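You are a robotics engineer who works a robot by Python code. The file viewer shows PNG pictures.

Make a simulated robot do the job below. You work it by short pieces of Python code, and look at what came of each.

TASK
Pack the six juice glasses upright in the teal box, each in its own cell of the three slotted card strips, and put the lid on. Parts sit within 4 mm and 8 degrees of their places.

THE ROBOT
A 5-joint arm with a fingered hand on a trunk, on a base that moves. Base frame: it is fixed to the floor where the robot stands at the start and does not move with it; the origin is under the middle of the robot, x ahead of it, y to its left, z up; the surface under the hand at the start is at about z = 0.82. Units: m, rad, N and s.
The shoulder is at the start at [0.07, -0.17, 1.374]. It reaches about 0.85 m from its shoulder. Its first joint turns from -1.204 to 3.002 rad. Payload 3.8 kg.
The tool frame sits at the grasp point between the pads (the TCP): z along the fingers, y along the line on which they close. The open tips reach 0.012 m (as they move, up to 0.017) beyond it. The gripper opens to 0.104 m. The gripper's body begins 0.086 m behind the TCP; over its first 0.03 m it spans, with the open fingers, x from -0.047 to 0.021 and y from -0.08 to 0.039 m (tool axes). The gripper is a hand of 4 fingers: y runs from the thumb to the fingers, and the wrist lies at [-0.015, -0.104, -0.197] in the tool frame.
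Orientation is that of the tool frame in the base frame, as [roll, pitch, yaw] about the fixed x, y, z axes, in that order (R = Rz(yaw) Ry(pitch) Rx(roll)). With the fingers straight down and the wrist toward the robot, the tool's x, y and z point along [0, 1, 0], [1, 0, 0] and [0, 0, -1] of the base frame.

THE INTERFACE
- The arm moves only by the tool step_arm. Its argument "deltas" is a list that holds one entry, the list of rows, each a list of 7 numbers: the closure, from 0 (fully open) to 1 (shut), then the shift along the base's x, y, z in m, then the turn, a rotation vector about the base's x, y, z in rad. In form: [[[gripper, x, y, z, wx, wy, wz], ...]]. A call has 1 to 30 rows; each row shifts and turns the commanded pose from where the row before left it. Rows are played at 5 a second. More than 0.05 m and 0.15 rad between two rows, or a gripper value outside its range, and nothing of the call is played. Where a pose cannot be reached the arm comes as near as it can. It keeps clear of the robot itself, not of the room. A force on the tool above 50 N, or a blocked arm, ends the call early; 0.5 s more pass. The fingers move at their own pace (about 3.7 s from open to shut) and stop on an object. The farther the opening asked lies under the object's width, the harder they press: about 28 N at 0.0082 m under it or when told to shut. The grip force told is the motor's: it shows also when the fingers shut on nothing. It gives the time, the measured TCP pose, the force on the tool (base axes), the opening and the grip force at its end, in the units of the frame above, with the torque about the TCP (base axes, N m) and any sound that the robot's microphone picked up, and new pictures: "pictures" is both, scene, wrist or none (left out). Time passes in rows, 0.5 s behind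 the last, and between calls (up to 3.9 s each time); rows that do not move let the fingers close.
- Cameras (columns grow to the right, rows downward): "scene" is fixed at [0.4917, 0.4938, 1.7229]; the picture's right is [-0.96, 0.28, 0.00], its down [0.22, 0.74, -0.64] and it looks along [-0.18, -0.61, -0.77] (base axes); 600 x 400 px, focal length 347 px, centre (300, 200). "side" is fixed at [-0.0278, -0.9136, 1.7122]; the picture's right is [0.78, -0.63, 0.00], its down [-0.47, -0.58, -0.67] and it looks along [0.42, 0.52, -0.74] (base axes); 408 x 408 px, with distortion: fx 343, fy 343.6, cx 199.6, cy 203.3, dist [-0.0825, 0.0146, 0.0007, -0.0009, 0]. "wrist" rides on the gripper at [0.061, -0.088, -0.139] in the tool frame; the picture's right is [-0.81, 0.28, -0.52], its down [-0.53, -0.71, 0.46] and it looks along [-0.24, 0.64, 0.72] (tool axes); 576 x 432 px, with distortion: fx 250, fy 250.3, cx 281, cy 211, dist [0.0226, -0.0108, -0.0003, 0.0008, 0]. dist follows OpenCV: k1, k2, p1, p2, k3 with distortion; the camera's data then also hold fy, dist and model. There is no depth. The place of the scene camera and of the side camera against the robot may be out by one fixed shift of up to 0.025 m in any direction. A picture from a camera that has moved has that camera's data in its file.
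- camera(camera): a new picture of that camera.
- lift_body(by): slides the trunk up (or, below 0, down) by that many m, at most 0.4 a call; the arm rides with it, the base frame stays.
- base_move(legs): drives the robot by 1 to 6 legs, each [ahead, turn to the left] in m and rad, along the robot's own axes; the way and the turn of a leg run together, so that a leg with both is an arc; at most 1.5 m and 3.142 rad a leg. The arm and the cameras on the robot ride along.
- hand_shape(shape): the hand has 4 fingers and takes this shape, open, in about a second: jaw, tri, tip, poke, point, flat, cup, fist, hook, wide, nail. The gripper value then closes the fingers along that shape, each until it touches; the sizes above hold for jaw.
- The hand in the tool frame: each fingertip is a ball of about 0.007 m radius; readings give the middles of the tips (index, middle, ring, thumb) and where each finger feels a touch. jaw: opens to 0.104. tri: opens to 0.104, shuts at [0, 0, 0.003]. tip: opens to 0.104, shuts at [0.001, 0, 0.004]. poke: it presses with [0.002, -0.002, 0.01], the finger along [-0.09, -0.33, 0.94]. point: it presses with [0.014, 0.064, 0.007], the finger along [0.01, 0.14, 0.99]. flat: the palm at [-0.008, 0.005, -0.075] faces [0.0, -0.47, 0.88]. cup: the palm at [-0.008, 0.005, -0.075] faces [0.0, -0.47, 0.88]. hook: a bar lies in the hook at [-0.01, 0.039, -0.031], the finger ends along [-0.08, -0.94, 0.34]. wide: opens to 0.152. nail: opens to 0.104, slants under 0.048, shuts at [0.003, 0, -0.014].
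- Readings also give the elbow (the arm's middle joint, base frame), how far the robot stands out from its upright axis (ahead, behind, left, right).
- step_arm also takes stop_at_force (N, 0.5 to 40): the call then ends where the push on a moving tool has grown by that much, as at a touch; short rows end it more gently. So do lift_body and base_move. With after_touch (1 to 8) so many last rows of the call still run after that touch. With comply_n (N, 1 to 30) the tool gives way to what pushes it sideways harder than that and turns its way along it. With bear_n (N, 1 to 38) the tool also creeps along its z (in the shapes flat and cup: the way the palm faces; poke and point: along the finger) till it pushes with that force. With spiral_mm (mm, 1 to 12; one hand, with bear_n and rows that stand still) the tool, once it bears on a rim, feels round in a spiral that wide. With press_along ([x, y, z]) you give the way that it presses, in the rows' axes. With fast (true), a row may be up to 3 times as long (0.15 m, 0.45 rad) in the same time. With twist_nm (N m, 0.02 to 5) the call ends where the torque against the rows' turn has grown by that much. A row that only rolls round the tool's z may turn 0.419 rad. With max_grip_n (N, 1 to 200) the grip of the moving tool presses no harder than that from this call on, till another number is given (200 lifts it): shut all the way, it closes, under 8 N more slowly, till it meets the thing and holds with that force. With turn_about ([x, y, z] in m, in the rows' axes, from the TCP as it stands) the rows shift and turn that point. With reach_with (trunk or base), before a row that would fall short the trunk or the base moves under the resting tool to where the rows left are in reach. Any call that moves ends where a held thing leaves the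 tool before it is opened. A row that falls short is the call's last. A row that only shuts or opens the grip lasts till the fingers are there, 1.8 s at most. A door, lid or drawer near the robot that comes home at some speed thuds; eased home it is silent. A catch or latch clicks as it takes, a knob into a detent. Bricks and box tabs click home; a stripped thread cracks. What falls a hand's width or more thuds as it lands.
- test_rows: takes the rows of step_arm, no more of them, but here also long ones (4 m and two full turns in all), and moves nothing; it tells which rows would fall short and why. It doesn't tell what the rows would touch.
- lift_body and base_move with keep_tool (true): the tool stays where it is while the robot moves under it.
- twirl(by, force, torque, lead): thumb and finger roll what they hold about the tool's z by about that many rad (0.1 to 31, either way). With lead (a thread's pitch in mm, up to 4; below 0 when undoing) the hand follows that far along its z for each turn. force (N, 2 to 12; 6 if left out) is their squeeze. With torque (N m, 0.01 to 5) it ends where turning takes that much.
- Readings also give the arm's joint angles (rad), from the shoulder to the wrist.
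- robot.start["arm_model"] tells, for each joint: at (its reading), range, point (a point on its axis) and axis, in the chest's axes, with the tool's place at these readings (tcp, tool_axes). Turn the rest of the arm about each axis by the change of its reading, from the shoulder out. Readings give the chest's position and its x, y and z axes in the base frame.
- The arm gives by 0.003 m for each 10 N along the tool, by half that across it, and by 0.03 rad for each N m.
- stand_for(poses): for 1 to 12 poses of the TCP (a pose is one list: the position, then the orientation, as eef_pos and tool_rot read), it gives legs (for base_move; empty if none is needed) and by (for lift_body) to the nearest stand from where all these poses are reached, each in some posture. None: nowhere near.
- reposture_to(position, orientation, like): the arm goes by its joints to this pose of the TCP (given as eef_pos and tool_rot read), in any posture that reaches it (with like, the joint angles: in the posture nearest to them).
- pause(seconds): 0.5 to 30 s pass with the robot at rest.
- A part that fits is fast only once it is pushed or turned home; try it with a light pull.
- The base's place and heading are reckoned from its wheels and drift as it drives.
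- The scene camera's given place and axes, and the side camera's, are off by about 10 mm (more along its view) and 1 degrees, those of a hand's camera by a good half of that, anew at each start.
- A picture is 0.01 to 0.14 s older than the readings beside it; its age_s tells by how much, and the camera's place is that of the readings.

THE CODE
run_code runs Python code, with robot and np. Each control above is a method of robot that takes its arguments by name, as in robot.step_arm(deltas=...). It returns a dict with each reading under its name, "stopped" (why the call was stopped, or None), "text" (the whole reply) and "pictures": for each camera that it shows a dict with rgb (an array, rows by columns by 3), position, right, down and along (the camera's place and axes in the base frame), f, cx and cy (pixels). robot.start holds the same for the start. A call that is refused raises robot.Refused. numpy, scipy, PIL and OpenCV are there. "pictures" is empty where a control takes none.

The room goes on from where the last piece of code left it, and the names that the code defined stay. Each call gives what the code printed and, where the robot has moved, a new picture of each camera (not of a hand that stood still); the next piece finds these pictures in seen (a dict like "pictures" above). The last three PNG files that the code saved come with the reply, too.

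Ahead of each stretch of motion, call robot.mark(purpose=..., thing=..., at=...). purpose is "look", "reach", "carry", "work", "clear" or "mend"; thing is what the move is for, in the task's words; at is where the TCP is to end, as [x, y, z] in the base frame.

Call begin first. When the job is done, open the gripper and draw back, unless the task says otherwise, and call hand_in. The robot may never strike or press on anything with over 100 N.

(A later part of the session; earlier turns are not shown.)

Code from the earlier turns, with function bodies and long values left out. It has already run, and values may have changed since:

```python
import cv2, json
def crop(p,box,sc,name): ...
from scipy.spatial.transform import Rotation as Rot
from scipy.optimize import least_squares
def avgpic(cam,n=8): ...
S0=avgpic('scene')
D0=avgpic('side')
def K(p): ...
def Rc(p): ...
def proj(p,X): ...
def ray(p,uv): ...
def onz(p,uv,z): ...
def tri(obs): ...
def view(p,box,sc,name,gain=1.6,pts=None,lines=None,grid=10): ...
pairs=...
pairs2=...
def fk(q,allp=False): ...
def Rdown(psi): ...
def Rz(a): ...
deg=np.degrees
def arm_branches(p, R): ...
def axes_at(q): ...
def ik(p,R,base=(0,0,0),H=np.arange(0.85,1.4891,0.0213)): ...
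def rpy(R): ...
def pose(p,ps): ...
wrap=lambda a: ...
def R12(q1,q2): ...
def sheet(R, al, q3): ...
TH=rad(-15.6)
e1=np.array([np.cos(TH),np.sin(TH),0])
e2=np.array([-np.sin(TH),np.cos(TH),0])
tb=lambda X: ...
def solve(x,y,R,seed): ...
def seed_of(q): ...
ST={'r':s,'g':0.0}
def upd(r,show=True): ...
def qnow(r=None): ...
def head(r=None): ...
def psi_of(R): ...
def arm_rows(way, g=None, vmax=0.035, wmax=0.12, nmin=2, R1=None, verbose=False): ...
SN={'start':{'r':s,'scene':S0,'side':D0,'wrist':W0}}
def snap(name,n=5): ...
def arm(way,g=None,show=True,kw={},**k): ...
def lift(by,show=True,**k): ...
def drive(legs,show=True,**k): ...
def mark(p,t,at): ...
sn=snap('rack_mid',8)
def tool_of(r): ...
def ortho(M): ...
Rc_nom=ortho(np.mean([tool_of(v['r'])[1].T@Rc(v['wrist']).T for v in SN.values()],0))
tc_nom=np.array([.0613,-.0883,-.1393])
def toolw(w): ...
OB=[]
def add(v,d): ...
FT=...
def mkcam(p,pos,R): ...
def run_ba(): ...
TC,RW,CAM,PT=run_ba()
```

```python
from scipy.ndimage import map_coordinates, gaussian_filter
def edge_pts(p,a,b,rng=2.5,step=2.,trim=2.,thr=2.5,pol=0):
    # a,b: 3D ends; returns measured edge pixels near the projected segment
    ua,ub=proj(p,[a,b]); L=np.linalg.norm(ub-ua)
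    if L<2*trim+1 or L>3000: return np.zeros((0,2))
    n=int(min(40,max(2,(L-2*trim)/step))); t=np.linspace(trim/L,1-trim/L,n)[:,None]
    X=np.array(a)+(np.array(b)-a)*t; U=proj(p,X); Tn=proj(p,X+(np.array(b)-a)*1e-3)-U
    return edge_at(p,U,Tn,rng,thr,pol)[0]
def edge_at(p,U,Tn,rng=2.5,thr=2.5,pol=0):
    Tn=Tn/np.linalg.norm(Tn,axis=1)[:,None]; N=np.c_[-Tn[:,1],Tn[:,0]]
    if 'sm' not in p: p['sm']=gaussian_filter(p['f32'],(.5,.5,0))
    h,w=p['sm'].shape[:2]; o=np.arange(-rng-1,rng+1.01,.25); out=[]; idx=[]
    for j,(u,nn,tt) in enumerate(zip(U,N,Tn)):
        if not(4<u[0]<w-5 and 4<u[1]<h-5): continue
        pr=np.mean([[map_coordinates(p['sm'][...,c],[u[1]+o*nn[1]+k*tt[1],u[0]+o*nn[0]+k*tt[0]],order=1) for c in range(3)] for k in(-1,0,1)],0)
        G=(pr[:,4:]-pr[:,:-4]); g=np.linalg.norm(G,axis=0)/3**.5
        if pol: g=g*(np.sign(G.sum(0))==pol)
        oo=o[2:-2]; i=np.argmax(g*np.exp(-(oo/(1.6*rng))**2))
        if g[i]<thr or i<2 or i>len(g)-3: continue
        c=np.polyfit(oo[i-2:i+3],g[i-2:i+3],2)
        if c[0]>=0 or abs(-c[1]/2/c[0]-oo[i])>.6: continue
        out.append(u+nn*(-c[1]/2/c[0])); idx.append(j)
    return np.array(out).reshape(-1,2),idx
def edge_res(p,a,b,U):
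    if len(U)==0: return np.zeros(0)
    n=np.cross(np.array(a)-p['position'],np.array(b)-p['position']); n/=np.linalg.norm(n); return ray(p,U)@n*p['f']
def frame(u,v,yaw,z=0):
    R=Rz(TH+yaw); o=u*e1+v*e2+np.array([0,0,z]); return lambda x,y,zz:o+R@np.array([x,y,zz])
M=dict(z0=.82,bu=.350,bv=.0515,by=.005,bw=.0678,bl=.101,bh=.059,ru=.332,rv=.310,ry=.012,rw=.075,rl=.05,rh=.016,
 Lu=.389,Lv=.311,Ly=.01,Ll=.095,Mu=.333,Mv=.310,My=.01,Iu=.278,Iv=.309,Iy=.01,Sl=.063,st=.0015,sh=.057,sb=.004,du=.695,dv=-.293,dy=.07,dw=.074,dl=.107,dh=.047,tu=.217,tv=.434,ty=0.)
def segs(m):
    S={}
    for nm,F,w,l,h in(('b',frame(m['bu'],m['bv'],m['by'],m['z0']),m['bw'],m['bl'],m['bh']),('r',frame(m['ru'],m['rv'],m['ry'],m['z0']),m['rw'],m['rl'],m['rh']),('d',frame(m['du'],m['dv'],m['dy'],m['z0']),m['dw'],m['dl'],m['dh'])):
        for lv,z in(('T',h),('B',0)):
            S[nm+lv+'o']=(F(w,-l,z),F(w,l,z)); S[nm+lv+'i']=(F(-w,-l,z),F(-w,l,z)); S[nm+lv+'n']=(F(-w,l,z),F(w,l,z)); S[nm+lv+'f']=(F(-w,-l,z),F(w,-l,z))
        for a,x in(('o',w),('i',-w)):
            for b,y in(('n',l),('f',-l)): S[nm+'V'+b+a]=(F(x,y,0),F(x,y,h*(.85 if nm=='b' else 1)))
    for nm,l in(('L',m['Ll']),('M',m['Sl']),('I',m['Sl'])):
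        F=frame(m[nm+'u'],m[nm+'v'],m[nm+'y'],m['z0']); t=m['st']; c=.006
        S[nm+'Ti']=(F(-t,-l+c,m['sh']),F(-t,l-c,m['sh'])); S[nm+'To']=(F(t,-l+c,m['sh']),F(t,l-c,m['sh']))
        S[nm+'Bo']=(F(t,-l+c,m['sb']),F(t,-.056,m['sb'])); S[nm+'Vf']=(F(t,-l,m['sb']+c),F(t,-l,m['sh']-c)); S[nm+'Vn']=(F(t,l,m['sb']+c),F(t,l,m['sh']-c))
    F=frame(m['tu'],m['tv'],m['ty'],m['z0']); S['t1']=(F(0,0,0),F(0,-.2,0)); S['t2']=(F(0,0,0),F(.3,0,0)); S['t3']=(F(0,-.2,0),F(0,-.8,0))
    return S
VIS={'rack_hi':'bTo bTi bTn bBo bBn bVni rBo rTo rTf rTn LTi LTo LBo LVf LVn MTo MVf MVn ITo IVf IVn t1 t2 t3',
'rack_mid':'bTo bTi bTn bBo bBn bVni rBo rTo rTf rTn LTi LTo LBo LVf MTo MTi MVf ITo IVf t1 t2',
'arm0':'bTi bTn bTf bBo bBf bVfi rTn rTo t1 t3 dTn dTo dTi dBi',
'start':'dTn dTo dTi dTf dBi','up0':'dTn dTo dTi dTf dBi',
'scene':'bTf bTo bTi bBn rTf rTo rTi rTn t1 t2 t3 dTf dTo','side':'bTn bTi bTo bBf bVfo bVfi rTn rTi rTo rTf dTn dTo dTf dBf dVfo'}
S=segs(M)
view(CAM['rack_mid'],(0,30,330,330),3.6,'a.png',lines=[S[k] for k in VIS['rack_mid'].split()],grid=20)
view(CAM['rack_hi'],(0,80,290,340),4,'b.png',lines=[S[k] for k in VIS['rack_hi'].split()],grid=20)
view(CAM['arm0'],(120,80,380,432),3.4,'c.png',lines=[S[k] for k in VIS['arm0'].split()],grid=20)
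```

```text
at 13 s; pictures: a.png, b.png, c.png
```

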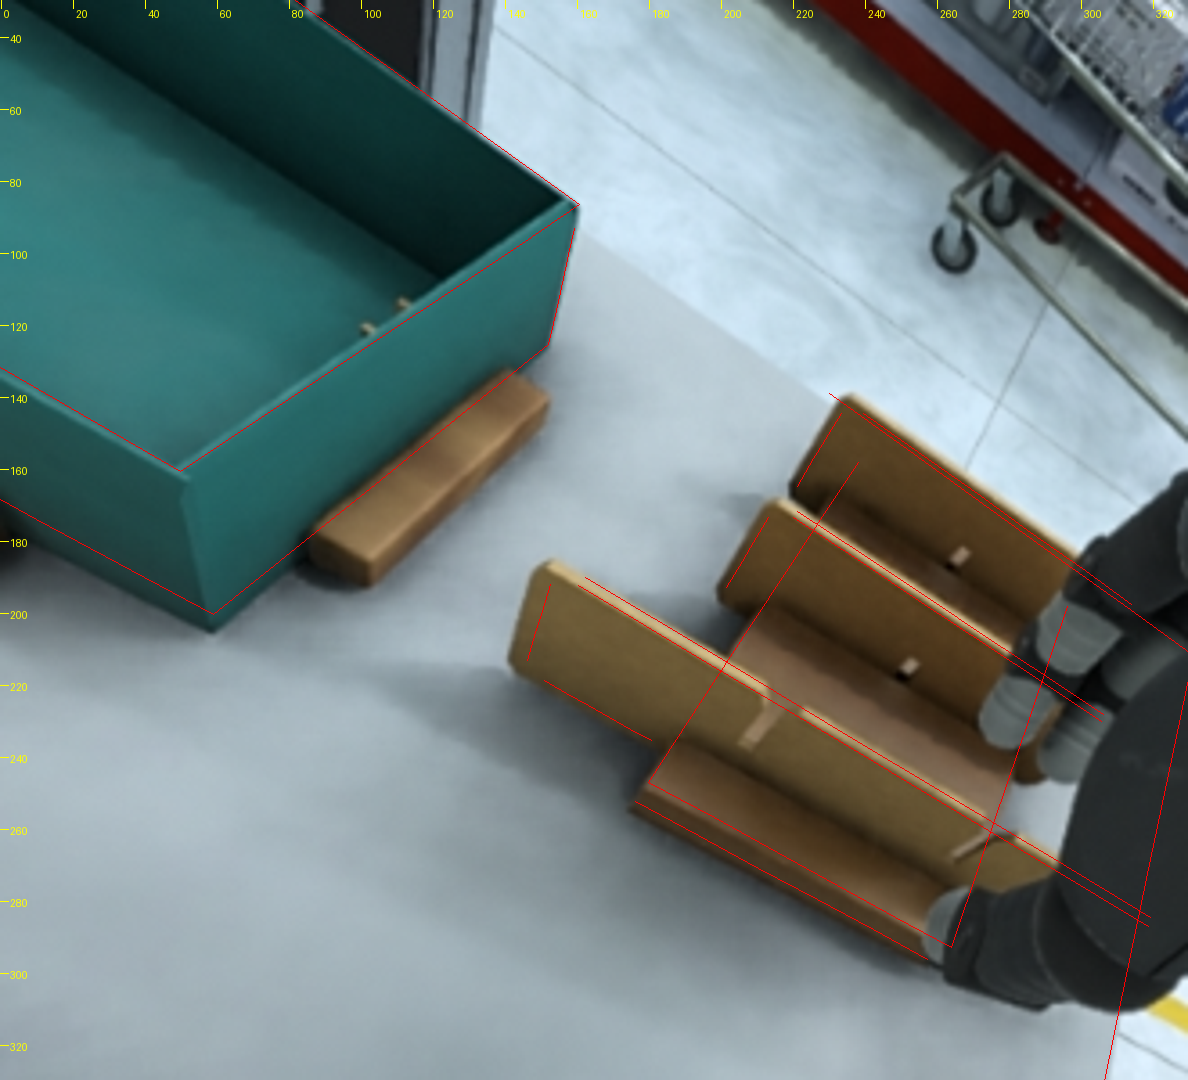

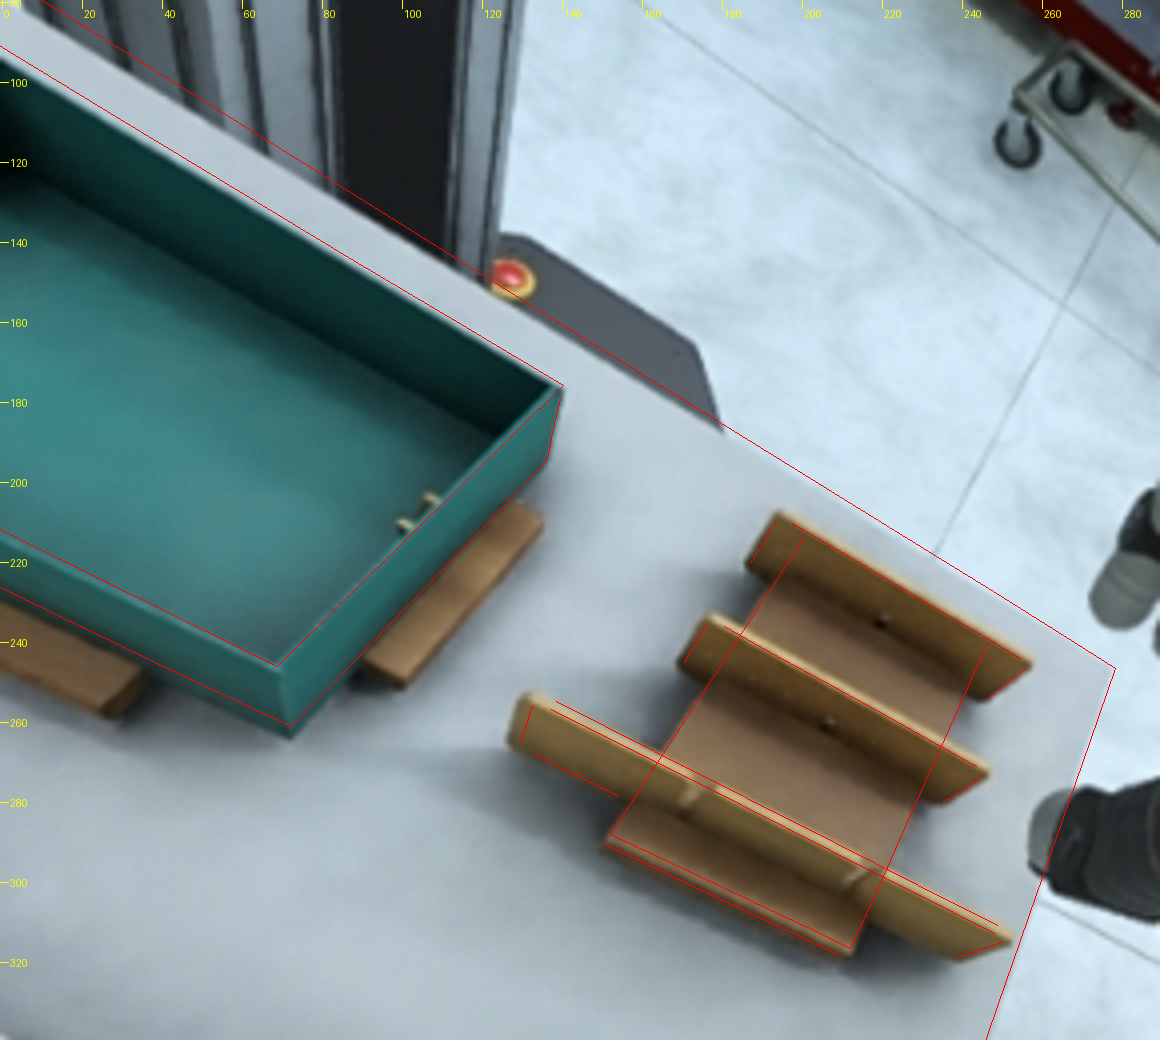

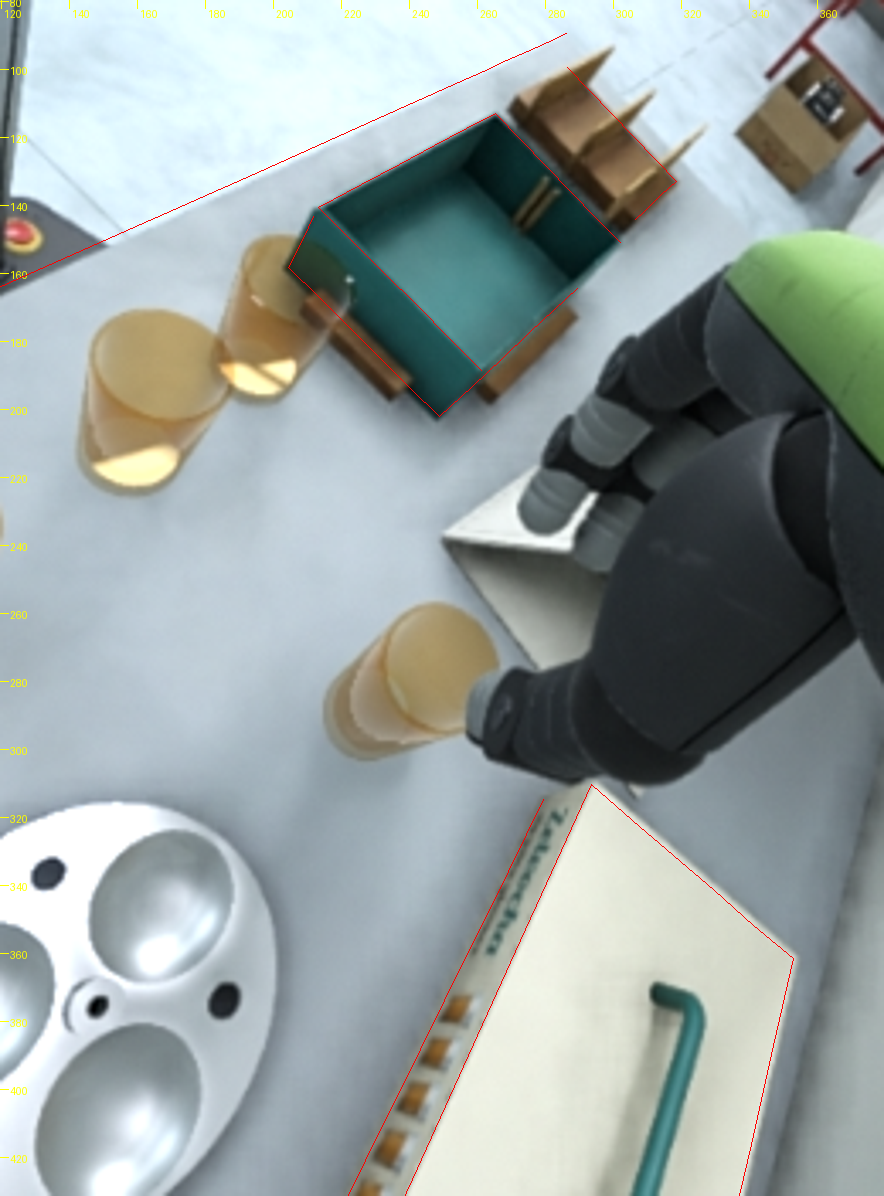

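```python
VIS={'rack_hi':'bTi bBo:.86:1 bBn:.85:1 bVni rBo rTf:.88:1 rTn:.88:1 rTn:.6:.8 LTi:0:.28 LTi:.75:1 LBo LVf LVn MTi:.85:1 MVf MVn ITi IVf IVn t1 t2 t3:0:.3 bIo bIn:0:.4 bIn:.6:1',
'rack_mid':'bTi:.5:1 bBo:.86:1 bBn:.85:1 bVni rBo:0:.85 rTf:.88:1 LTi:0:.28 LTi:.37:.62 LTo:0:.28 LTo:.37:.62 LBo LVf MTo:0:.6 MTi:0:.6 MVf ITi:0:.6 IVf t1:.8:1 t3:0:.05 t2:.65:1 bIo:.6:1 bIn:0:.4 bIn:.6:1',
'arm0':'bTi bTn:0:.15 bBo:0:.15 bBf:.85:1 bVfi rTn:.2:.4 rTn:.6:.8 rTo t3 t1 dTn dTo:.3:1 dTi:.4:1',
'start':'dTn dTo:.75:1 dTi:.65:1 dTf:0:.7','up0':'dTn dTo:.6:1 dTi:.6:1 dTf:0:.5',
'scene':'bTf bTo:0:.3 bTi:0:.3 bBn:0:.18 bBn:.82:1 rTf rTo rTi t1 t2 t3 dTf:0:.3 dTo:0:.5','side':'bTn bTi bTo:.4:1 bBf:.8:1 bVfo bVfi rTn rTi rTo dTn dTo dTf dBf dVfo t3'}
_segs0=segs
def segs(m):
    S=_segs0(m); F=frame(m['bu'],m['bv'],m['by'],m['z0']); w=m['bw']-m['bt']; l=m['bl']-m['bt']; z=m['bh']
    S['bIo']=(F(w,-l,z),F(w,l,z)); S['bIi']=(F(-w,-l,z),F(-w,l,z)); S['bIn']=(F(-w,l,z),F(w,l,z)); S['bIf']=(F(-w,-l,z),F(w,-l,z)); return S
M.update(bt=.0025,Ll=.099,Sl=.066,z0=.817,bh=.061,rh=.019,sh=.06,sb=.006,dh=.05,ty=.01)
def parse(sv): return [(t.split(':')[0],)+(tuple(map(float,t.split(':')[1:])) or (0,1)) for t in sv.split()]
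STAND={'start':0,'up0':0,'arm0':0,'rack_hi':1,'rack_mid':1}
BAX={}
def edge_ba(iters=(4,2.5,1.5),fsig=.02,ssig=(.004,.004,.01)):
    global TC,RW,CAM,M,FS,TL
    views=list(STAND); raw={'scene':S0,'side':D0,**{v:SN[v]['wrist'] for v in views}}
    for v in raw.values():
        if 'sm' not in v: v['sm']=gaussian_filter(v['f32'],(.5,.5,0))
    names=['h1','h2','h3','hc','hfoot','mslot','islot','cl_o','cl_i','s1r','s2l','s2r','s1l','sign_top','sign_bot']
    blocks={'w':np.r_[TC-tc_nom,Rot.from_matrix(Rc_nom.T@RW).as_rotvec()],'f':np.zeros(3),'M':np.array(list(M.values())),'X':np.ravel([PT[n] for n in names])}
    for c in('scene','side'): blocks[c]=np.r_[CAM[c]['position']-raw[c]['position'],Rot.from_matrix(Rc(CAM[c]).T@ortho(Rc(raw[c]))).as_rotvec()]
    for v in views: blocks[v]=np.zeros(6)
    for k in set(STAND.values())-{0}: blocks['st%d'%k]=np.zeros(3)
    for k in blocks:
        if k in BAX and len(BAX[k])==len(blocks[k]) and k!='M': blocks[k]=BAX[k]
    ix=np.cumsum([0]+[len(b) for b in blocks.values()]); x=np.concatenate(list(blocks.values()))
    split=lambda x:{k:x[ix[i]:ix[i+1]] for i,k in enumerate(blocks)}
    def unpack(x):
        B=split(x); tc=tc_nom+B['w'][:3]; Rw=Rc_nom@Rot.from_rotvec(B['w'][3:]).as_matrix(); C={};TL={}
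        for i,c in enumerate(('scene','side')):
            C[c]=mkcam(raw[c],raw[c]['position']+B[c][:3],Rot.from_rotvec(B[c][3:]).as_matrix()@ortho(Rc(raw[c]).T))
        for v in views:
            p,R=toolw(raw[v]); d=B[v]; p=p+d[:3]; R=Rot.from_rotvec(d[3:]).as_matrix()@R
            if STAND[v]:
                d=B['st%d'%STAND[v]]; o=np.r_[SN[v]['r']['chest position'][:2],0]; p=o+Rz(d[2])@(p-o)+[d[0],d[1],0]; R=Rz(d[2])@R
            TL[v]=(p,R); C[v]=mkcam(raw[v],p+R@tc,R@Rw)
        for v in C:
            k=1+B['f'][{'scene':1,'side':2}.get(v,0)]; C[v]['f']=raw[v]['f']*k; C[v]['fy']=raw[v].get('fy',raw[v]['f'])*k
        return B,tc,Rw,C,TL,dict(zip(M,B['M']))
    for rng in iters:
        B,tc,Rw,C,TL,m=unpack(x); S=segs(m); ED=[]
        for v,sv in VIS.items():
            for k,t0,t1 in parse(sv):
                a,b=S[k]; U=edge_pts(C[v],a+(b-a)*t0,a+(b-a)*t1,rng=rng if v in views else min(rng,2),trim=1.5)
                if len(U)>1:
                    d=ray(raw[v],U)@np.linalg.inv(Rc(raw[v])); ED.append((v,k,d/d[:,2:],U))
        def f(x,det=False):
            B,tc,Rw,C,TL,m=unpack(x); S=segs(m); X=B['X'].reshape(-1,3)
            r=[B['w']/np.r_[[.012]*3,[.012]*3],B['f']/fsig,B['scene']/.02,B['side']/.02,[(m['bt']-.0025)/.001,(m['st']-.0015)/.0005]]
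            r+=[B[v]/np.array([.0006,.0006,.0006,.0015,.0015,.0015]) for v in views]+[B[k]/ssig for k in B if k[:2]=='st' and k!='start']
            for v,k,uv in OB:
                if k in names: r.append((proj(C[v],X[names.index(k)])[0]-uv)/.6)
            for v,c,i,uv,sg in FT:
                p,R=TL[v]; r.append((proj(C[v if c=='wrist' else c],p+R@SN[v]['r']['fingertips'][i])[0]-uv)/sg)
                if det: print('ft',v,c,i,(r[-1]*sg).round(1),end='; ')
            for v,k,d,U in ED:
                a,b=S[k]; p=C[v]; u=a-p['position']; w_=b-p['position']; n=Rc(p)@np.array([u[1]*w_[2]-u[2]*w_[1],u[2]*w_[0]-u[0]*w_[2],u[0]*w_[1]-u[1]*w_[0]]); kk=raw[v]['f']/p['f']
                e=(d@(n*[kk,kk,1]))/np.hypot(n[0],n[1])*p['f']; r.append(e/.3/np.sqrt(max(1,len(e)/3)))
                if det and (abs(np.median(e))>.35 or e.std()>.6): print('\n',v,k,len(e),np.median(e).round(2),e.std().round(2),end='')
            return np.concatenate(r)
        res=least_squares(f,x,loss='soft_l1',f_scale=1.,x_scale=.003,max_nfev=12); x=res.x
    f(x,True); sd=split(np.sqrt(np.diag(np.linalg.pinv(res.jac.T@res.jac))))
    B,TC,RW,CAM,TL,M=unpack(x); BAX.update(B); FS=1+B['f'][0]
    print()
    for k in B:
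        if k not in('M','X'): print(k,B[k],'+-',sd[k])
    print({k:(round(float(v),4),round(float(e),4)) for (k,v),e in zip(M.items(),sd['M'])})
    for n,X in zip(names,B['X'].reshape(-1,3)): PT[n]=X
import time; t=time.time(); edge_ba(); print(time.time()-t)
for n in('s1l','s1r','s2l','s2r','mslot'): print(n,tb(PT[n]))
print(tb(TL['rack_mid'][0]),deg(psi_of(TL['rack_mid'][1])-TH))
S=segs(M)
view(CAM['rack_mid'],(0,30,330,330),3.6,'a.png',lines=[S[k[0]] for k in parse(VIS['rack_mid'])],grid=20)
```

```text
ft rack_hi wrist 0 [-1.1 -0.1]; ft rack_hi wrist 1 [-0.1  0.3]; ft start wrist 0 [-0.2 -0.4]; ft start wrist 1 [-0.5 -0.1]; ft rack_hi wrist 3 [-1.8 -0.2]; ft start wrist 3 [ 0.5 -2.8]; ft rack_mid side 3 [-0.3 -0.5]; ft rack_mid side 0 [-0.1  0.1]; ft start side 3 [ 0.3 -0.9]; ft start scene 3 [-0.5 -0.1]; ft start scene 0 [ 0.5 -0.4]; 
 rack_mid bTi 40 0.1 0.61
 rack_mid t3 8 -0.47 0.06
 arm0 bTi 28 0.65 0.06
 scene bTi 6 0.4 0.18
 side bTi 17 -1.19 0.6
 side bTo 9 -0.05 0.61
 side dVfo 4 -0.13 0.84
w [ 0.0026 -0.005  -0.0114 -0.0082  0.0061 -0.0009] +- [0.0009 0.0011 0.0014 0.003  0.0029 0.0037]
f [-0.0165 -0.0053 -0.0013] +- [0.0032 0.0074 0.0113]
scene [-0.0146  0.0013 -0.0018 -0.0105  0.0027 -0.0045] +- [0.0066 0.0079 0.0059 0.0046 0.006  0.005 ]
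side [-0.0112 -0.0044 -0.0019  0.0006  0.0045  0.0002] +- [0.0073 0.0093 0.0095 0.0033 0.0051 0.0052]
start [-0.0011 -0.0003 -0.0009 -0.0006  0.0002 -0.0001] +- [0.0008 0.0005 0.0008 0.0015 0.0014 0.0014]
up0 [ 0.0003  0.0002  0.0002  0.0005 -0.0013 -0.0004] +- [0.0006 0.0005 0.0006 0.0015 0.002  0.0015]
arm0 [ 0.0003  0.     -0.0001 -0.0008 -0.0002  0.0008] +- [0.0006 0.0006 0.0005 0.0016 0.0014 0.0016]
rack_hi [-0.0009  0.0001  0.      0.0005  0.0005  0.    ] +- [0.001  0.0005 0.0005 0.0014 0.0014 0.0012]
rack_mid [ 0.0008 -0.      0.0006 -0.0007 -0.0005 -0.0004] +- [0.001  0.0005 0.0008 0.0014 0.0013 0.0012]
st1 [-0.0006  0.0018 -0.0203] +- [0.0032 0.0029 0.0025]
{'z0': (0.815, 0.0017), 'bu': (0.3538, 0.0019), 'bv': (0.0495, 0.0018), 'by': (0.0026, 0.0053), 'bw': (0.0689, 0.0003), 'bl': (0.1022, 0.0006), 'bh': (0.0612, 0.0006), 'ru': (0.3388, 0.003), 'rv': (0.307, 0.0028), 'ry': (-0.0021, 0.0064), 'rw': (0.0757, 0.0004), 'rl': (0.0505, 0.0003), 'rh': (0.0207, 0.0009), 'Lu': (0.3948, 0.003), 'Lv': (0.3073, 0.0027), 'Ly': (-0.001, 0.0054), 'Ll': (0.0994, 0.0006), 'Mu': (0.3394, 0.0031), 'Mv': (0.3069, 0.0028), 'My': (-0.0012, 0.0068), 'Iu': (0.2835, 0.0032), 'Iv': (0.3067, 0.0029), 'Iy': (-0.0015, 0.0091), 'Sl': (0.0652, 0.0004), 'st': (0.0, 0.0001), 'sh': (0.0605, 0.0009), 'sb': (0.0029, 0.0012), 'du': (0.6941, 0.0011), 'dv': (-0.2946, 0.001), 'dy': (0.0615, 0.0057), 'dw': (0.0737, 0.0004), 'dl': (0.1076, 0.0006), 'dh': (0.0556, 0.0011), 'tu': (0.2231, 0.0038), 'tv': (0.4329, 0.0035), 'ty': (-0.0002, 0.005), 'bt': (0.0034, 0.0002)}
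12.40768575668335
s1l [0.393  0.2678 0.8755]
s1r [0.3923 0.2793 0.8739]
s2l [0.3927 0.3354 0.8757]
s2r [0.3944 0.3464 0.8772]
mslot [0.3374 0.3069 0.8416]
[0.4203 0.3206 0.9242] 179.43167238364376
at 13 s; pictures: a.png
```

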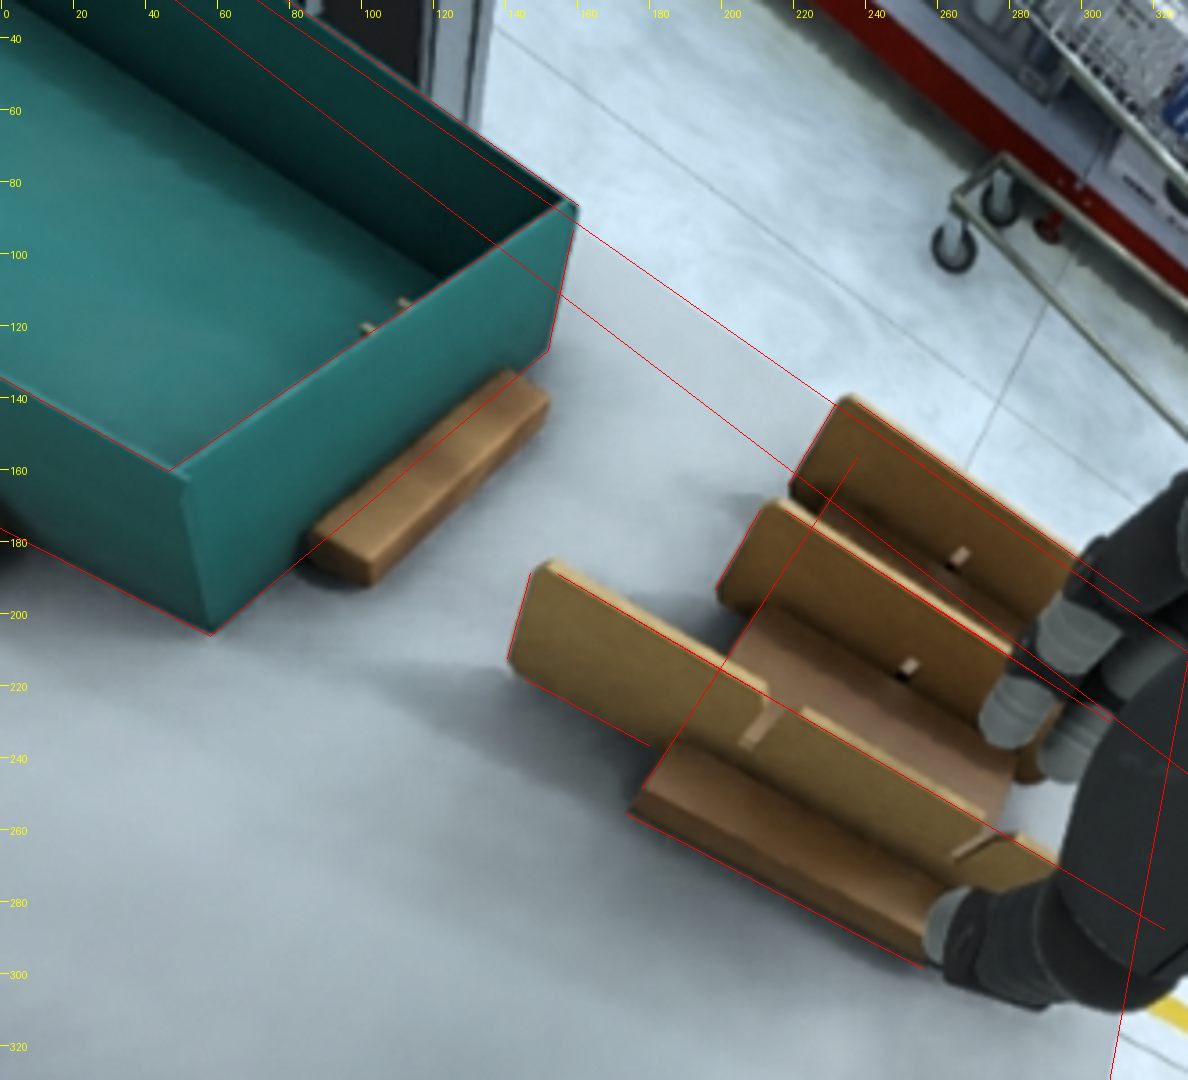

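```python
VIS['rack_hi']=VIS['rack_hi'].replace('LTi','LTo').replace('MTi:.85:1','MTo').replace('ITi','ITo')
VIS['rack_mid']=VIS['rack_mid'].replace('LTi:0:.28 ','').replace('MTi:0:.6','MTi:.2:.6').replace('ITi','ITo')
M.update(st=.0018,Lu=M['Lu']-.0018,Mu=M['Mu']-.0018,Iu=M['Iu']-.0018)
edge_ba(iters=(1.2,1.))
p,R=TL['rack_mid']; print(tb(p),deg(psi_of(R)-TH),tb(R[:,2]))
DY=BAX['st1'][2]  # heading drift (true - odometry)
CMD=[.385,-.415,90.]
def corr(du,dv,dpsi):
    # table-frame correction -> chest-frame goal, from the measured arm pose
    h=head()+DY; d=Rz(-h)@(du*e1+dv*e2); p,R=fk(qnow()); 
    pe=np.array(ST['r']['chest axes'])@(np.array(ST['r']['eef_pos'])-np.r_[basexy(),0]); p=(p+pe)/2
    return (p[0]+d[0],p[1]+d[1],deg(psi_of(R))+dpsi)
def basexy(r=None):
    b=(r or ST['r'])['robot x, y, heading']; return np.array(b[:2])+(Rz(b[2])@[.007,-.0017,0])[:2]
print(basexy(),corr(0,0,0))
goal=corr(M['Lu']-tb(p)[0],M['Lv']-tb(p)[1],180+deg(M['Ly'])-deg(psi_of(R)-TH)); print(goal)
robot.mark(purpose='reach',thing='long slotted card strip',at=[round(float(v),3) for v in M['Lu']*e1+M['Lv']*e2+[0,0,.866]])
upd(robot.hand_shape(shape='tri')); ST['g']=0
arm([goal],g=.66,nmin=10); sn=snap('L_pre')
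```

```text
ft rack_hi wrist 0 [-1.1 -0.1]; ft rack_hi wrist 1 [-0.1  0.3]; ft start wrist 0 [-0.2 -0.4]; ft start wrist 1 [-0.4 -0.1]; ft rack_hi wrist 3 [-1.7 -0.2]; ft start wrist 3 [ 0.5 -2.7]; ft rack_mid side 3 [-0.3 -0.4]; ft rack_mid side 0 [-0.1  0.1]; ft start side 3 [ 0.4 -1. ]; ft start scene 3 [-0.6 -0.1]; ft start scene 0 [ 0.5 -0.4]; 
 rack_mid bTi 40 0.06 0.63
 rack_mid t3 8 -0.47 0.07
 arm0 bTi 28 0.65 0.08
 scene bTi 6 0.38 0.16
 side bTi 9 -0.76 0.64
 side dVfo 4 -0.09 0.79
w [ 0.0025 -0.0049 -0.0112 -0.0082  0.0062 -0.0007] +- [0.0009 0.0011 0.0014 0.003  0.0029 0.0037]
f [-0.0172 -0.0059 -0.0012] +- [0.0033 0.0074 0.0113]
scene [-0.0154  0.0002 -0.0014 -0.0096  0.0018 -0.0046] +- [0.0066 0.008  0.006  0.0046 0.006  0.005 ]
side [-0.0134 -0.0047 -0.0021  0.0007  0.0029 -0.0004] +- [0.0073 0.0093 0.0095 0.0033 0.0051 0.0052]
start [-0.0011 -0.0003 -0.0008 -0.0005  0.0002 -0.0001] +- [0.0008 0.0005 0.0008 0.0015 0.0014 0.0014]
up0 [ 0.0003  0.0002  0.0003  0.0005 -0.0014 -0.0004] +- [0.0006 0.0005 0.0006 0.0015 0.0021 0.0015]
arm0 [ 0.0003 -0.     -0.0001 -0.0009 -0.0003  0.0008] +- [0.0006 0.0006 0.0005 0.0016 0.0014 0.0016]
rack_hi [-0.0009  0.0001 -0.      0.0007  0.0007  0.0001] +- [0.001  0.0005 0.0005 0.0015 0.0015 0.0012]
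rack_mid [ 0.0008 -0.      0.0006 -0.0009 -0.0006 -0.0004] +- [0.001  0.0005 0.0008 0.0015 0.0013 0.0012]
st1 [-0.0005  0.0017 -0.02  ] +- [0.0032 0.0028 0.0025]
{'z0': (0.815, 0.0017), 'bu': (0.3538, 0.0019), 'bv': (0.0495, 0.0018), 'by': (0.0029, 0.0053), 'bw': (0.0689, 0.0003), 'bl': (0.1022, 0.0006), 'bh': (0.0612, 0.0006), 'ru': (0.3388, 0.003), 'rv': (0.307, 0.0028), 'ry': (-0.0021, 0.0063), 'rw': (0.0757, 0.0004), 'rl': (0.0504, 0.0003), 'rh': (0.0208, 0.0009), 'Lu': (0.3931, 0.003), 'Lv': (0.3073, 0.0027), 'Ly': (-0.0011, 0.0054), 'Ll': (0.0994, 0.0006), 'Mu': (0.3376, 0.0031), 'Mv': (0.3069, 0.0028), 'My': (-0.0008, 0.0077), 'Iu': (0.2817, 0.0032), 'Iv': (0.3068, 0.0029), 'Iy': (-0.0007, 0.0091), 'Sl': (0.0653, 0.0004), 'st': (0.0017, 0.0001), 'sh': (0.0605, 0.0009), 'sb': (0.0028, 0.0011), 'du': (0.6943, 0.0011), 'dv': (-0.2946, 0.001), 'dy': (0.0613, 0.0057), 'dw': (0.0737, 0.0004), 'dl': (0.1077, 0.0006), 'dh': (0.0554, 0.0011), 'tu': (0.223, 0.0038), 'tv': (0.4329, 0.0035), 'ty': (-0.0002, 0.005), 'bt': (0.0034, 0.0002)}
[0.4202 0.3207 0.9242] 179.44730834822585 [-0.0011  0.0051 -1.    ]
[-0.013  -0.0558] (np.float64(0.38381390445898855), np.float64(-0.4141822697317985), np.float64(90.17673846736132))
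(np.float64(0.37005255418134836), np.float64(-0.38721350131110094), np.float64(90.66405271486092))
{'stopped': None, 'clock': 13.7, 'eef_pos': [0.4859, 0.2035, 0.9235], 'tool_rot': [3.14, 0.006, -1.833], 'force': [-0.3, 0.8, -0.4], 'wrist_torque': [0.01, -0.01, 0.0], 'opening': 0.1032, 'finger_force': 0.1, 'fingertips': [[0.0077, 0.0564, 0.004], [-0.0088, 0.0582, 0.0038], [-0.0249, -0.0083, -0.0522], [0.0, -0.0589, 0.0014]], 'joint angles': [-1.091, 2.117, 0.0, 1.426, 0.0, 0.929, 0.705], 'robot x, y, heading': [-0.0165, -0.0621, 1.305], 'chest position': [-0.0149, -0.0584, 1.2951]}
rows 10 end [ 0.3701 -0.3872 -0.387 ] [-1.1028  2.1182  1.5414  0.8114  0.695 ] z range 0.9081 0.9248 0.9081
{'stopped': None, 'clock': 15.9, 'eef_pos': [0.4576, 0.1993, 0.9076], 'tool_rot': [-3.14, 0.005, -1.824], 'force': [-0.2, 0.7, 0.9], 'wrist_torque': [0.01, -0.04, -0.02], 'opening': 0.036, 'finger_force': 0.0, 'fingertips': [[0.009, 0.024, 0.0035], [-0.009, 0.0248, 0.0039], [-0.0249, -0.007, -0.0561], [0.0003, -0.0261, 0.003]], 'joint angles': [-1.1, 2.117, 0.0, 1.539, 0.0, 0.812, 0.691], "joints allow a turn about the tool's z of": [0.0, -0.175], 'robot x, y, heading': [-0.0165, -0.0621, 1.305], 'chest position': [-0.015, -0.0584, 1.2951]}
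chest-frame tcp [ 0.3714 -0.3884 -0.3862] psi 90.75 tilt [ 0.34 -0.06] err mm [ 1.3 -1.2  0.8] None
at 16 s; pictures: scene, wrist, side
```

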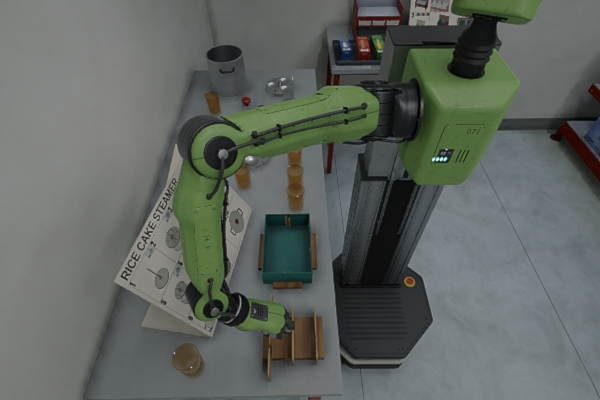

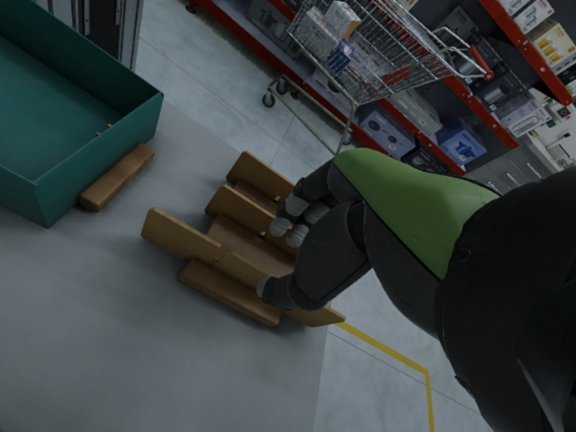

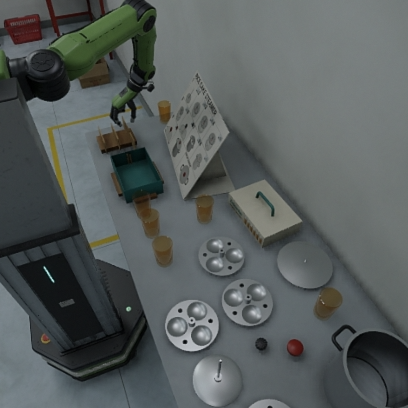

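```python
from scipy.ndimage import binary_dilation
def wcam(w,p,R):
    if 'sm' not in w: w['sm']=gaussian_filter(w['f32'],(.5,.5,0))
    c=mkcam(w,p+R@TC,R@RW); c['f']=w['f']*FS; c['fy']=w['fy']*FS; return c
HM=np.zeros((432,576),np.uint8)
cv2.fillPoly(HM,[np.array([(268,232),(276,205),(300,175),(345,145),(500,170),(576,150),(576,432),(470,432),(436,345),(400,322),(372,280),(325,314),(280,316),(252,302),(252,278),(268,266)])],1)
SOL={}   # occluding solids: (centre, R, half sizes)
def obb(u,v,yaw,c,h): return (frame(u,v,yaw,M['z0'])(*c),Rz(TH+yaw),np.array(h))
def set_solids():
    m=M; B=lambda c,h:obb(m['bu'],m['bv'],m['by'],c,h); t=m['bt']/2; H=m['bh']/2
    for sg in(1,-1):
        SOL['bw%d'%sg]=B((sg*(m['bw']-t),0,H),(t,m['bl'],H)); SOL['bl%d'%sg]=B((0,sg*(m['bl']-t),H),(m['bw'],t,H))
        SOL['cw%d'%sg]=B((sg*(m['bw']+.009),0,.007),(.012,.068,.011)); SOL['cl%d'%sg]=B((0,sg*(m['bl']+.009),.007),(.047,.012,.011))
    SOL['rack']=obb(m['ru'],m['rv'],m['ry'],(0,0,m['rh']/2),(m['rw'],m['rl'],m['rh']/2))
set_solids()
for n,l in(('L',M['Ll']),('M',M['Sl']),('I',M['Sl'])): SOL[n]=obb(M[n+'u'],M[n+'v'],M[n+'y'],(0,0,(M['sh']+M['sb'])/2),(M['st'],l,(M['sh']-M['sb'])/2))
def hidden(c,X,sol=None,eps=.0004):
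    h=np.zeros(len(X),bool)
    for k,(o,R,hs) in (sol or SOL).items():
        a=R.T@(c-o); d=(X-o)@R-a; d[np.abs(d)<1e-9]=1e-9; hs=hs-eps
        t1=(-hs-a)/d; t2=(hs-a)/d; tn=np.minimum(t1,t2).max(1); tf=np.maximum(t1,t2).min(1); h|=(tn<tf)&(tn<1)&(tf>0)
    return h
def measure(C,a,b,rng,hand=True,sol=None,thr=2.5,pol=0,trim=1.5):
    t=np.linspace(0,1,200)[:,None]; X=a+(b-a)*t; z=(X-C['position'])@Rc(C).T
    ok=(z[:,2]>.05)&(np.hypot(z[:,0],z[:,1])<1.55*z[:,2])
    if ok.sum()<3: return np.zeros((0,2))
    X=X[ok]; U=proj(C,X); L=np.r_[0,np.cumsum(np.linalg.norm(np.diff(U,axis=0),axis=1))]
    i=np.unique(np.searchsorted(L,np.arange(trim,L[-1]-trim,max(2,L[-1]/40))))
    if len(i)==0: return np.zeros((0,2))
    X=X[i];U=U[i]; h,w=C['rgb'].shape[:2]; ok=(U[:,0]>4)&(U[:,0]<w-5)&(U[:,1]>4)&(U[:,1]<h-5)&~hidden(C['position'],X,sol)
    if hand and w==576: ok[ok]=HM[U[ok,1].astype(int),U[ok,0].astype(int)]==0
    if ok.sum()==0: return np.zeros((0,2))
    return edge_at(C,U[ok],proj(C,X[ok]+(b-a)*1e-3)-U[ok],rng,thr,pol)[0]
ODO={'R':Rz(DY),'t':None}; _o=np.r_[SN['rack_mid']['r']['chest position'][:2],0]; ODO['t']=_o-Rz(DY)@_o+np.r_[BAX['st1'][:2],0]
def box_edges(C):
    c=Rz(-TH-M['by'])@(C['position']-frame(M['bu'],M['bv'],M['by'])(0,0,0)); ks=[]
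    out={'o':c[0]>M['bw']+.01,'i':c[0]<-M['bw']-.01,'n':c[1]>M['bl']+.01,'f':c[1]<-M['bl']-.01}
    for k,v in out.items(): ks+=['bB'+k,'bI'+k] if v else ['bT'+k]
    for a in 'nf':
        for b in 'oi':
            if out[a]!=out[b]: ks.append('bV'+a+b)
    return ks
def localize(name,extra='t1 t2 t3',rngs=(5,3,1.5,1.2),usebox=True,sol=None,setodo=True,sxy=.005,syaw=.01,quiet=False):
    w=SN[name]['wrist']; po,Ro=toolw(w); pe,Re=tool_of(SN[name]['r']); po=(po+pe)/2; Ro=ortho(Ro+Re)
    p0=ODO['R']@po+ODO['t']; R0=ODO['R']@Ro; S=segs(M); x=np.zeros(6)
    P=lambda x:(p0+x[:3],Rot.from_rotvec(x[3:]).as_matrix()@R0)
    for rng in rngs:
        C=wcam(w,*P(x)); ED=[(k,measure(C,*S[k],rng,sol=sol)) for k in (box_edges(C) if usebox else [])+extra.split()]; ED=[e for e in ED if len(e[1])>1]
        def f(x):
            C=wcam(w,*P(x)); return np.concatenate([x/[sxy,sxy,.0008,.0015,.0015,syaw]]+[edge_res(C,*S[k],U)/(.3*max(1,rng/2))/np.sqrt(max(1,len(U)/4)) for k,U in ED])
        def rho(z):
            o=np.vstack([.5*np.log1p(z/.5),1/(1+z/.5),-2/(1+z/.5)**2]); o[0,:6]=z[:6]; o[1,:6]=1; o[2,:6]=0; return o
        res=least_squares(f,x,loss=rho,x_scale=.002); x=res.x
    p,R=P(x); C=wcam(w,p,R); CAM[name]=C; TL[name]=(p,R)
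    if not quiet:
        print(' '.join('%s:%d:%.1f/%.1f'%(k,len(U),np.median(edge_res(C,*S[k],U)),edge_res(C,*S[k],U).std()) for k,U in ED))
    print('loc',name,'shift',tb(x[:3]),x[3:],'-> tcp',tb(p),'psi',deg(wrap(psi_of(R)-TH-1)+1).round(2),'tilt',deg(tb(R[:,2])[:2]).round(2))
    if setodo: a=psi_of(R)-psi_of(Ro); ODO['R']=Rz(a); ODO['t']=(p-Rz(a)@po)*[1,1,0]
    C['ED']=ED; return p,R
def overlay(name,box,sc,fn,more=[],**k):
    S=segs(M); view(CAM[name],box,sc,fn,lines=[S[e[0]] for e in CAM[name]['ED']]+more,grid=20,**k)
p,R=localize('L_pre',extra='t1 t2 t3 rBo LTo LVf LVn LBo MTo ITo MVf IVf')
overlay('L_pre',(0,40,360,350),3.2,'a.png')
```

```text
bBo:13:-0.1/0.0 bIo:10:0.2/0.1 bTi:29:-0.1/0.4 bBn:11:-0.0/0.1 bIn:40:0.1/0.2 bVni:17:0.2/0.1 t1:2:-0.2/0.1 t2:14:0.2/0.1 t3:11:-0.4/0.1 rBo:33:-0.2/0.3 LTo:24:-0.1/0.1 LVf:11:-0.1/0.1 LVn:14:0.2/0.1 LBo:20:0.0/0.2 MTo:19:-0.1/0.0 ITo:21:-0.1/0.0 MVf:12:-0.0/0.1 IVf:13:-0.0/0.1
loc L_pre shift [ 0.0006 -0.0014 -0.0002] [-0.0003  0.0004  0.0001] -> tcp [0.3934 0.3061 0.9071] psi 179.96 tilt [0.05 0.26]
at 16 s; pictures: a.png
```

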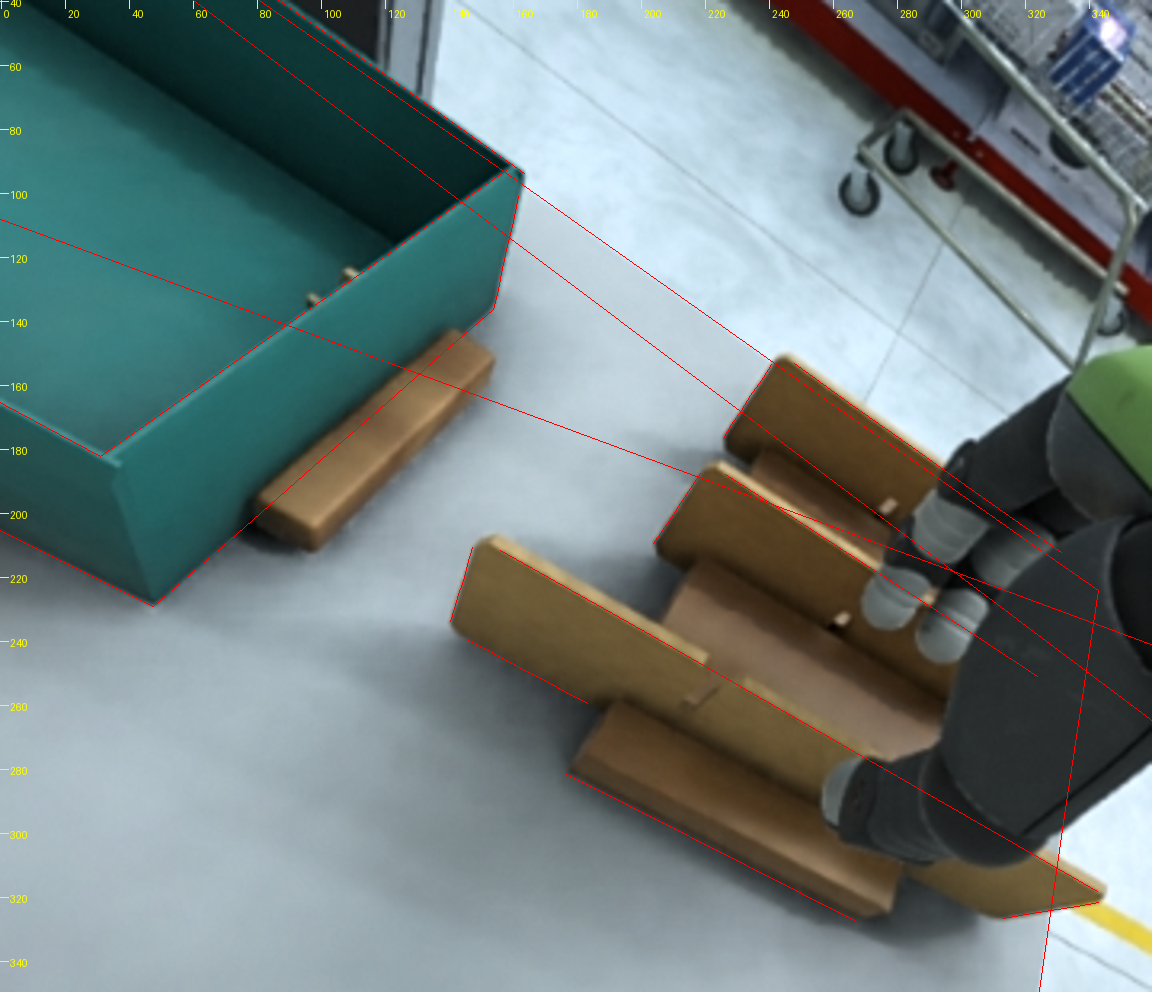

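```python
def grip(g,n=1,**k):
    ST['g']=g; return upd(robot.step_arm(deltas=[[[float(g),0,0,0,0,0,0]]*n],**k))
lift(-.041)
grip(1.0,max_grip_n=16); sn=snap('L_grip')
p,R=localize('L_grip',extra='t1 t2 t3 rBo MTo ITo MVf IVf')
S=segs(M); overlay('L_grip',(100,140,420,380),3.6,'a.png',more=[S[k] for k in 'LTo LVf LVn LBo'.split()])
```

```text
{'stopped': None, 'clock': 16.8, 'eef_pos': [0.4562, 0.1969, 0.8666], 'tool_rot': [-3.141, 0.003, -1.823], 'force': [0.4, -0.3, 0.3], 'wrist_torque': [-0.01, 0.02, 0.01], 'opening': 0.036, 'finger_force': 0.2, 'fingertips': [[0.009, 0.024, 0.0035], [-0.009, 0.0248, 0.0039], [-0.0249, -0.007, -0.0561], [0.0003, -0.0261, 0.003]], 'joint angles': [-1.1, 2.117, 0.0, 1.539, 0.0, 0.813, 0.693], 'robot x, y, heading': [-0.0165, -0.0621, 1.305], 'chest position': [-0.0153, -0.0591, 1.2527]}
{'stopped': None, 'clock': 19.1, 'eef_pos': [0.4564, 0.1969, 0.8656], 'tool_rot': [-3.141, 0.005, -1.824], 'force': [-0.3, -0.3, -0.4], 'mean force': [0.04, 0.0, 0.13], 'wrist_torque': [0.0, -0.02, -0.03], 'opening': 0.0, 'finger_force': 15.9, 'fingertips': [[0.0088, 0.0046, 0.0041], [-0.0089, 0.0045, 0.0032], [-0.0251, -0.0074, -0.0605], [0.0001, -0.0084, 0.002]], 'touch': [[0.0087, -0.0005, 0.0036], [-0.0093, -0.0014, 0.003], None, [-0.0003, -0.0031, 0.003]], 'joint angles': [-1.101, 2.115, 0.0, 1.539, 0.0, 0.812, 0.691], "joints allow a turn about the tool's z of": [0.0, -0.175], 'robot x, y, heading': [-0.0165, -0.0621, 1.305], 'chest position': [-0.016, -0.0589, 1.2526]}
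bBo:12:0.0/0.0 bIo:5:0.4/0.0 bTi:17:-0.2/0.2 bBn:10:-0.1/0.1 bIn:40:0.2/0.1 bVni:22:0.3/0.1 t1:2:-0.5/0.0 t2:14:0.1/0.1 t3:13:-0.5/0.2 rBo:26:-0.2/0.1 MTo:15:0.0/0.0 ITo:22:-0.0/0.0 MVf:16:0.0/0.0 IVf:16:0.0/0.0
loc L_grip shift [ 0.0008  0.0001 -0.0003] [ 0.0006 -0.0004 -0.001 ] -> tcp [0.3939 0.3051 0.8654] psi 179.91 tilt [-0.06  0.28]
at 19 s; pictures: scene, wrist, side, a.png
```

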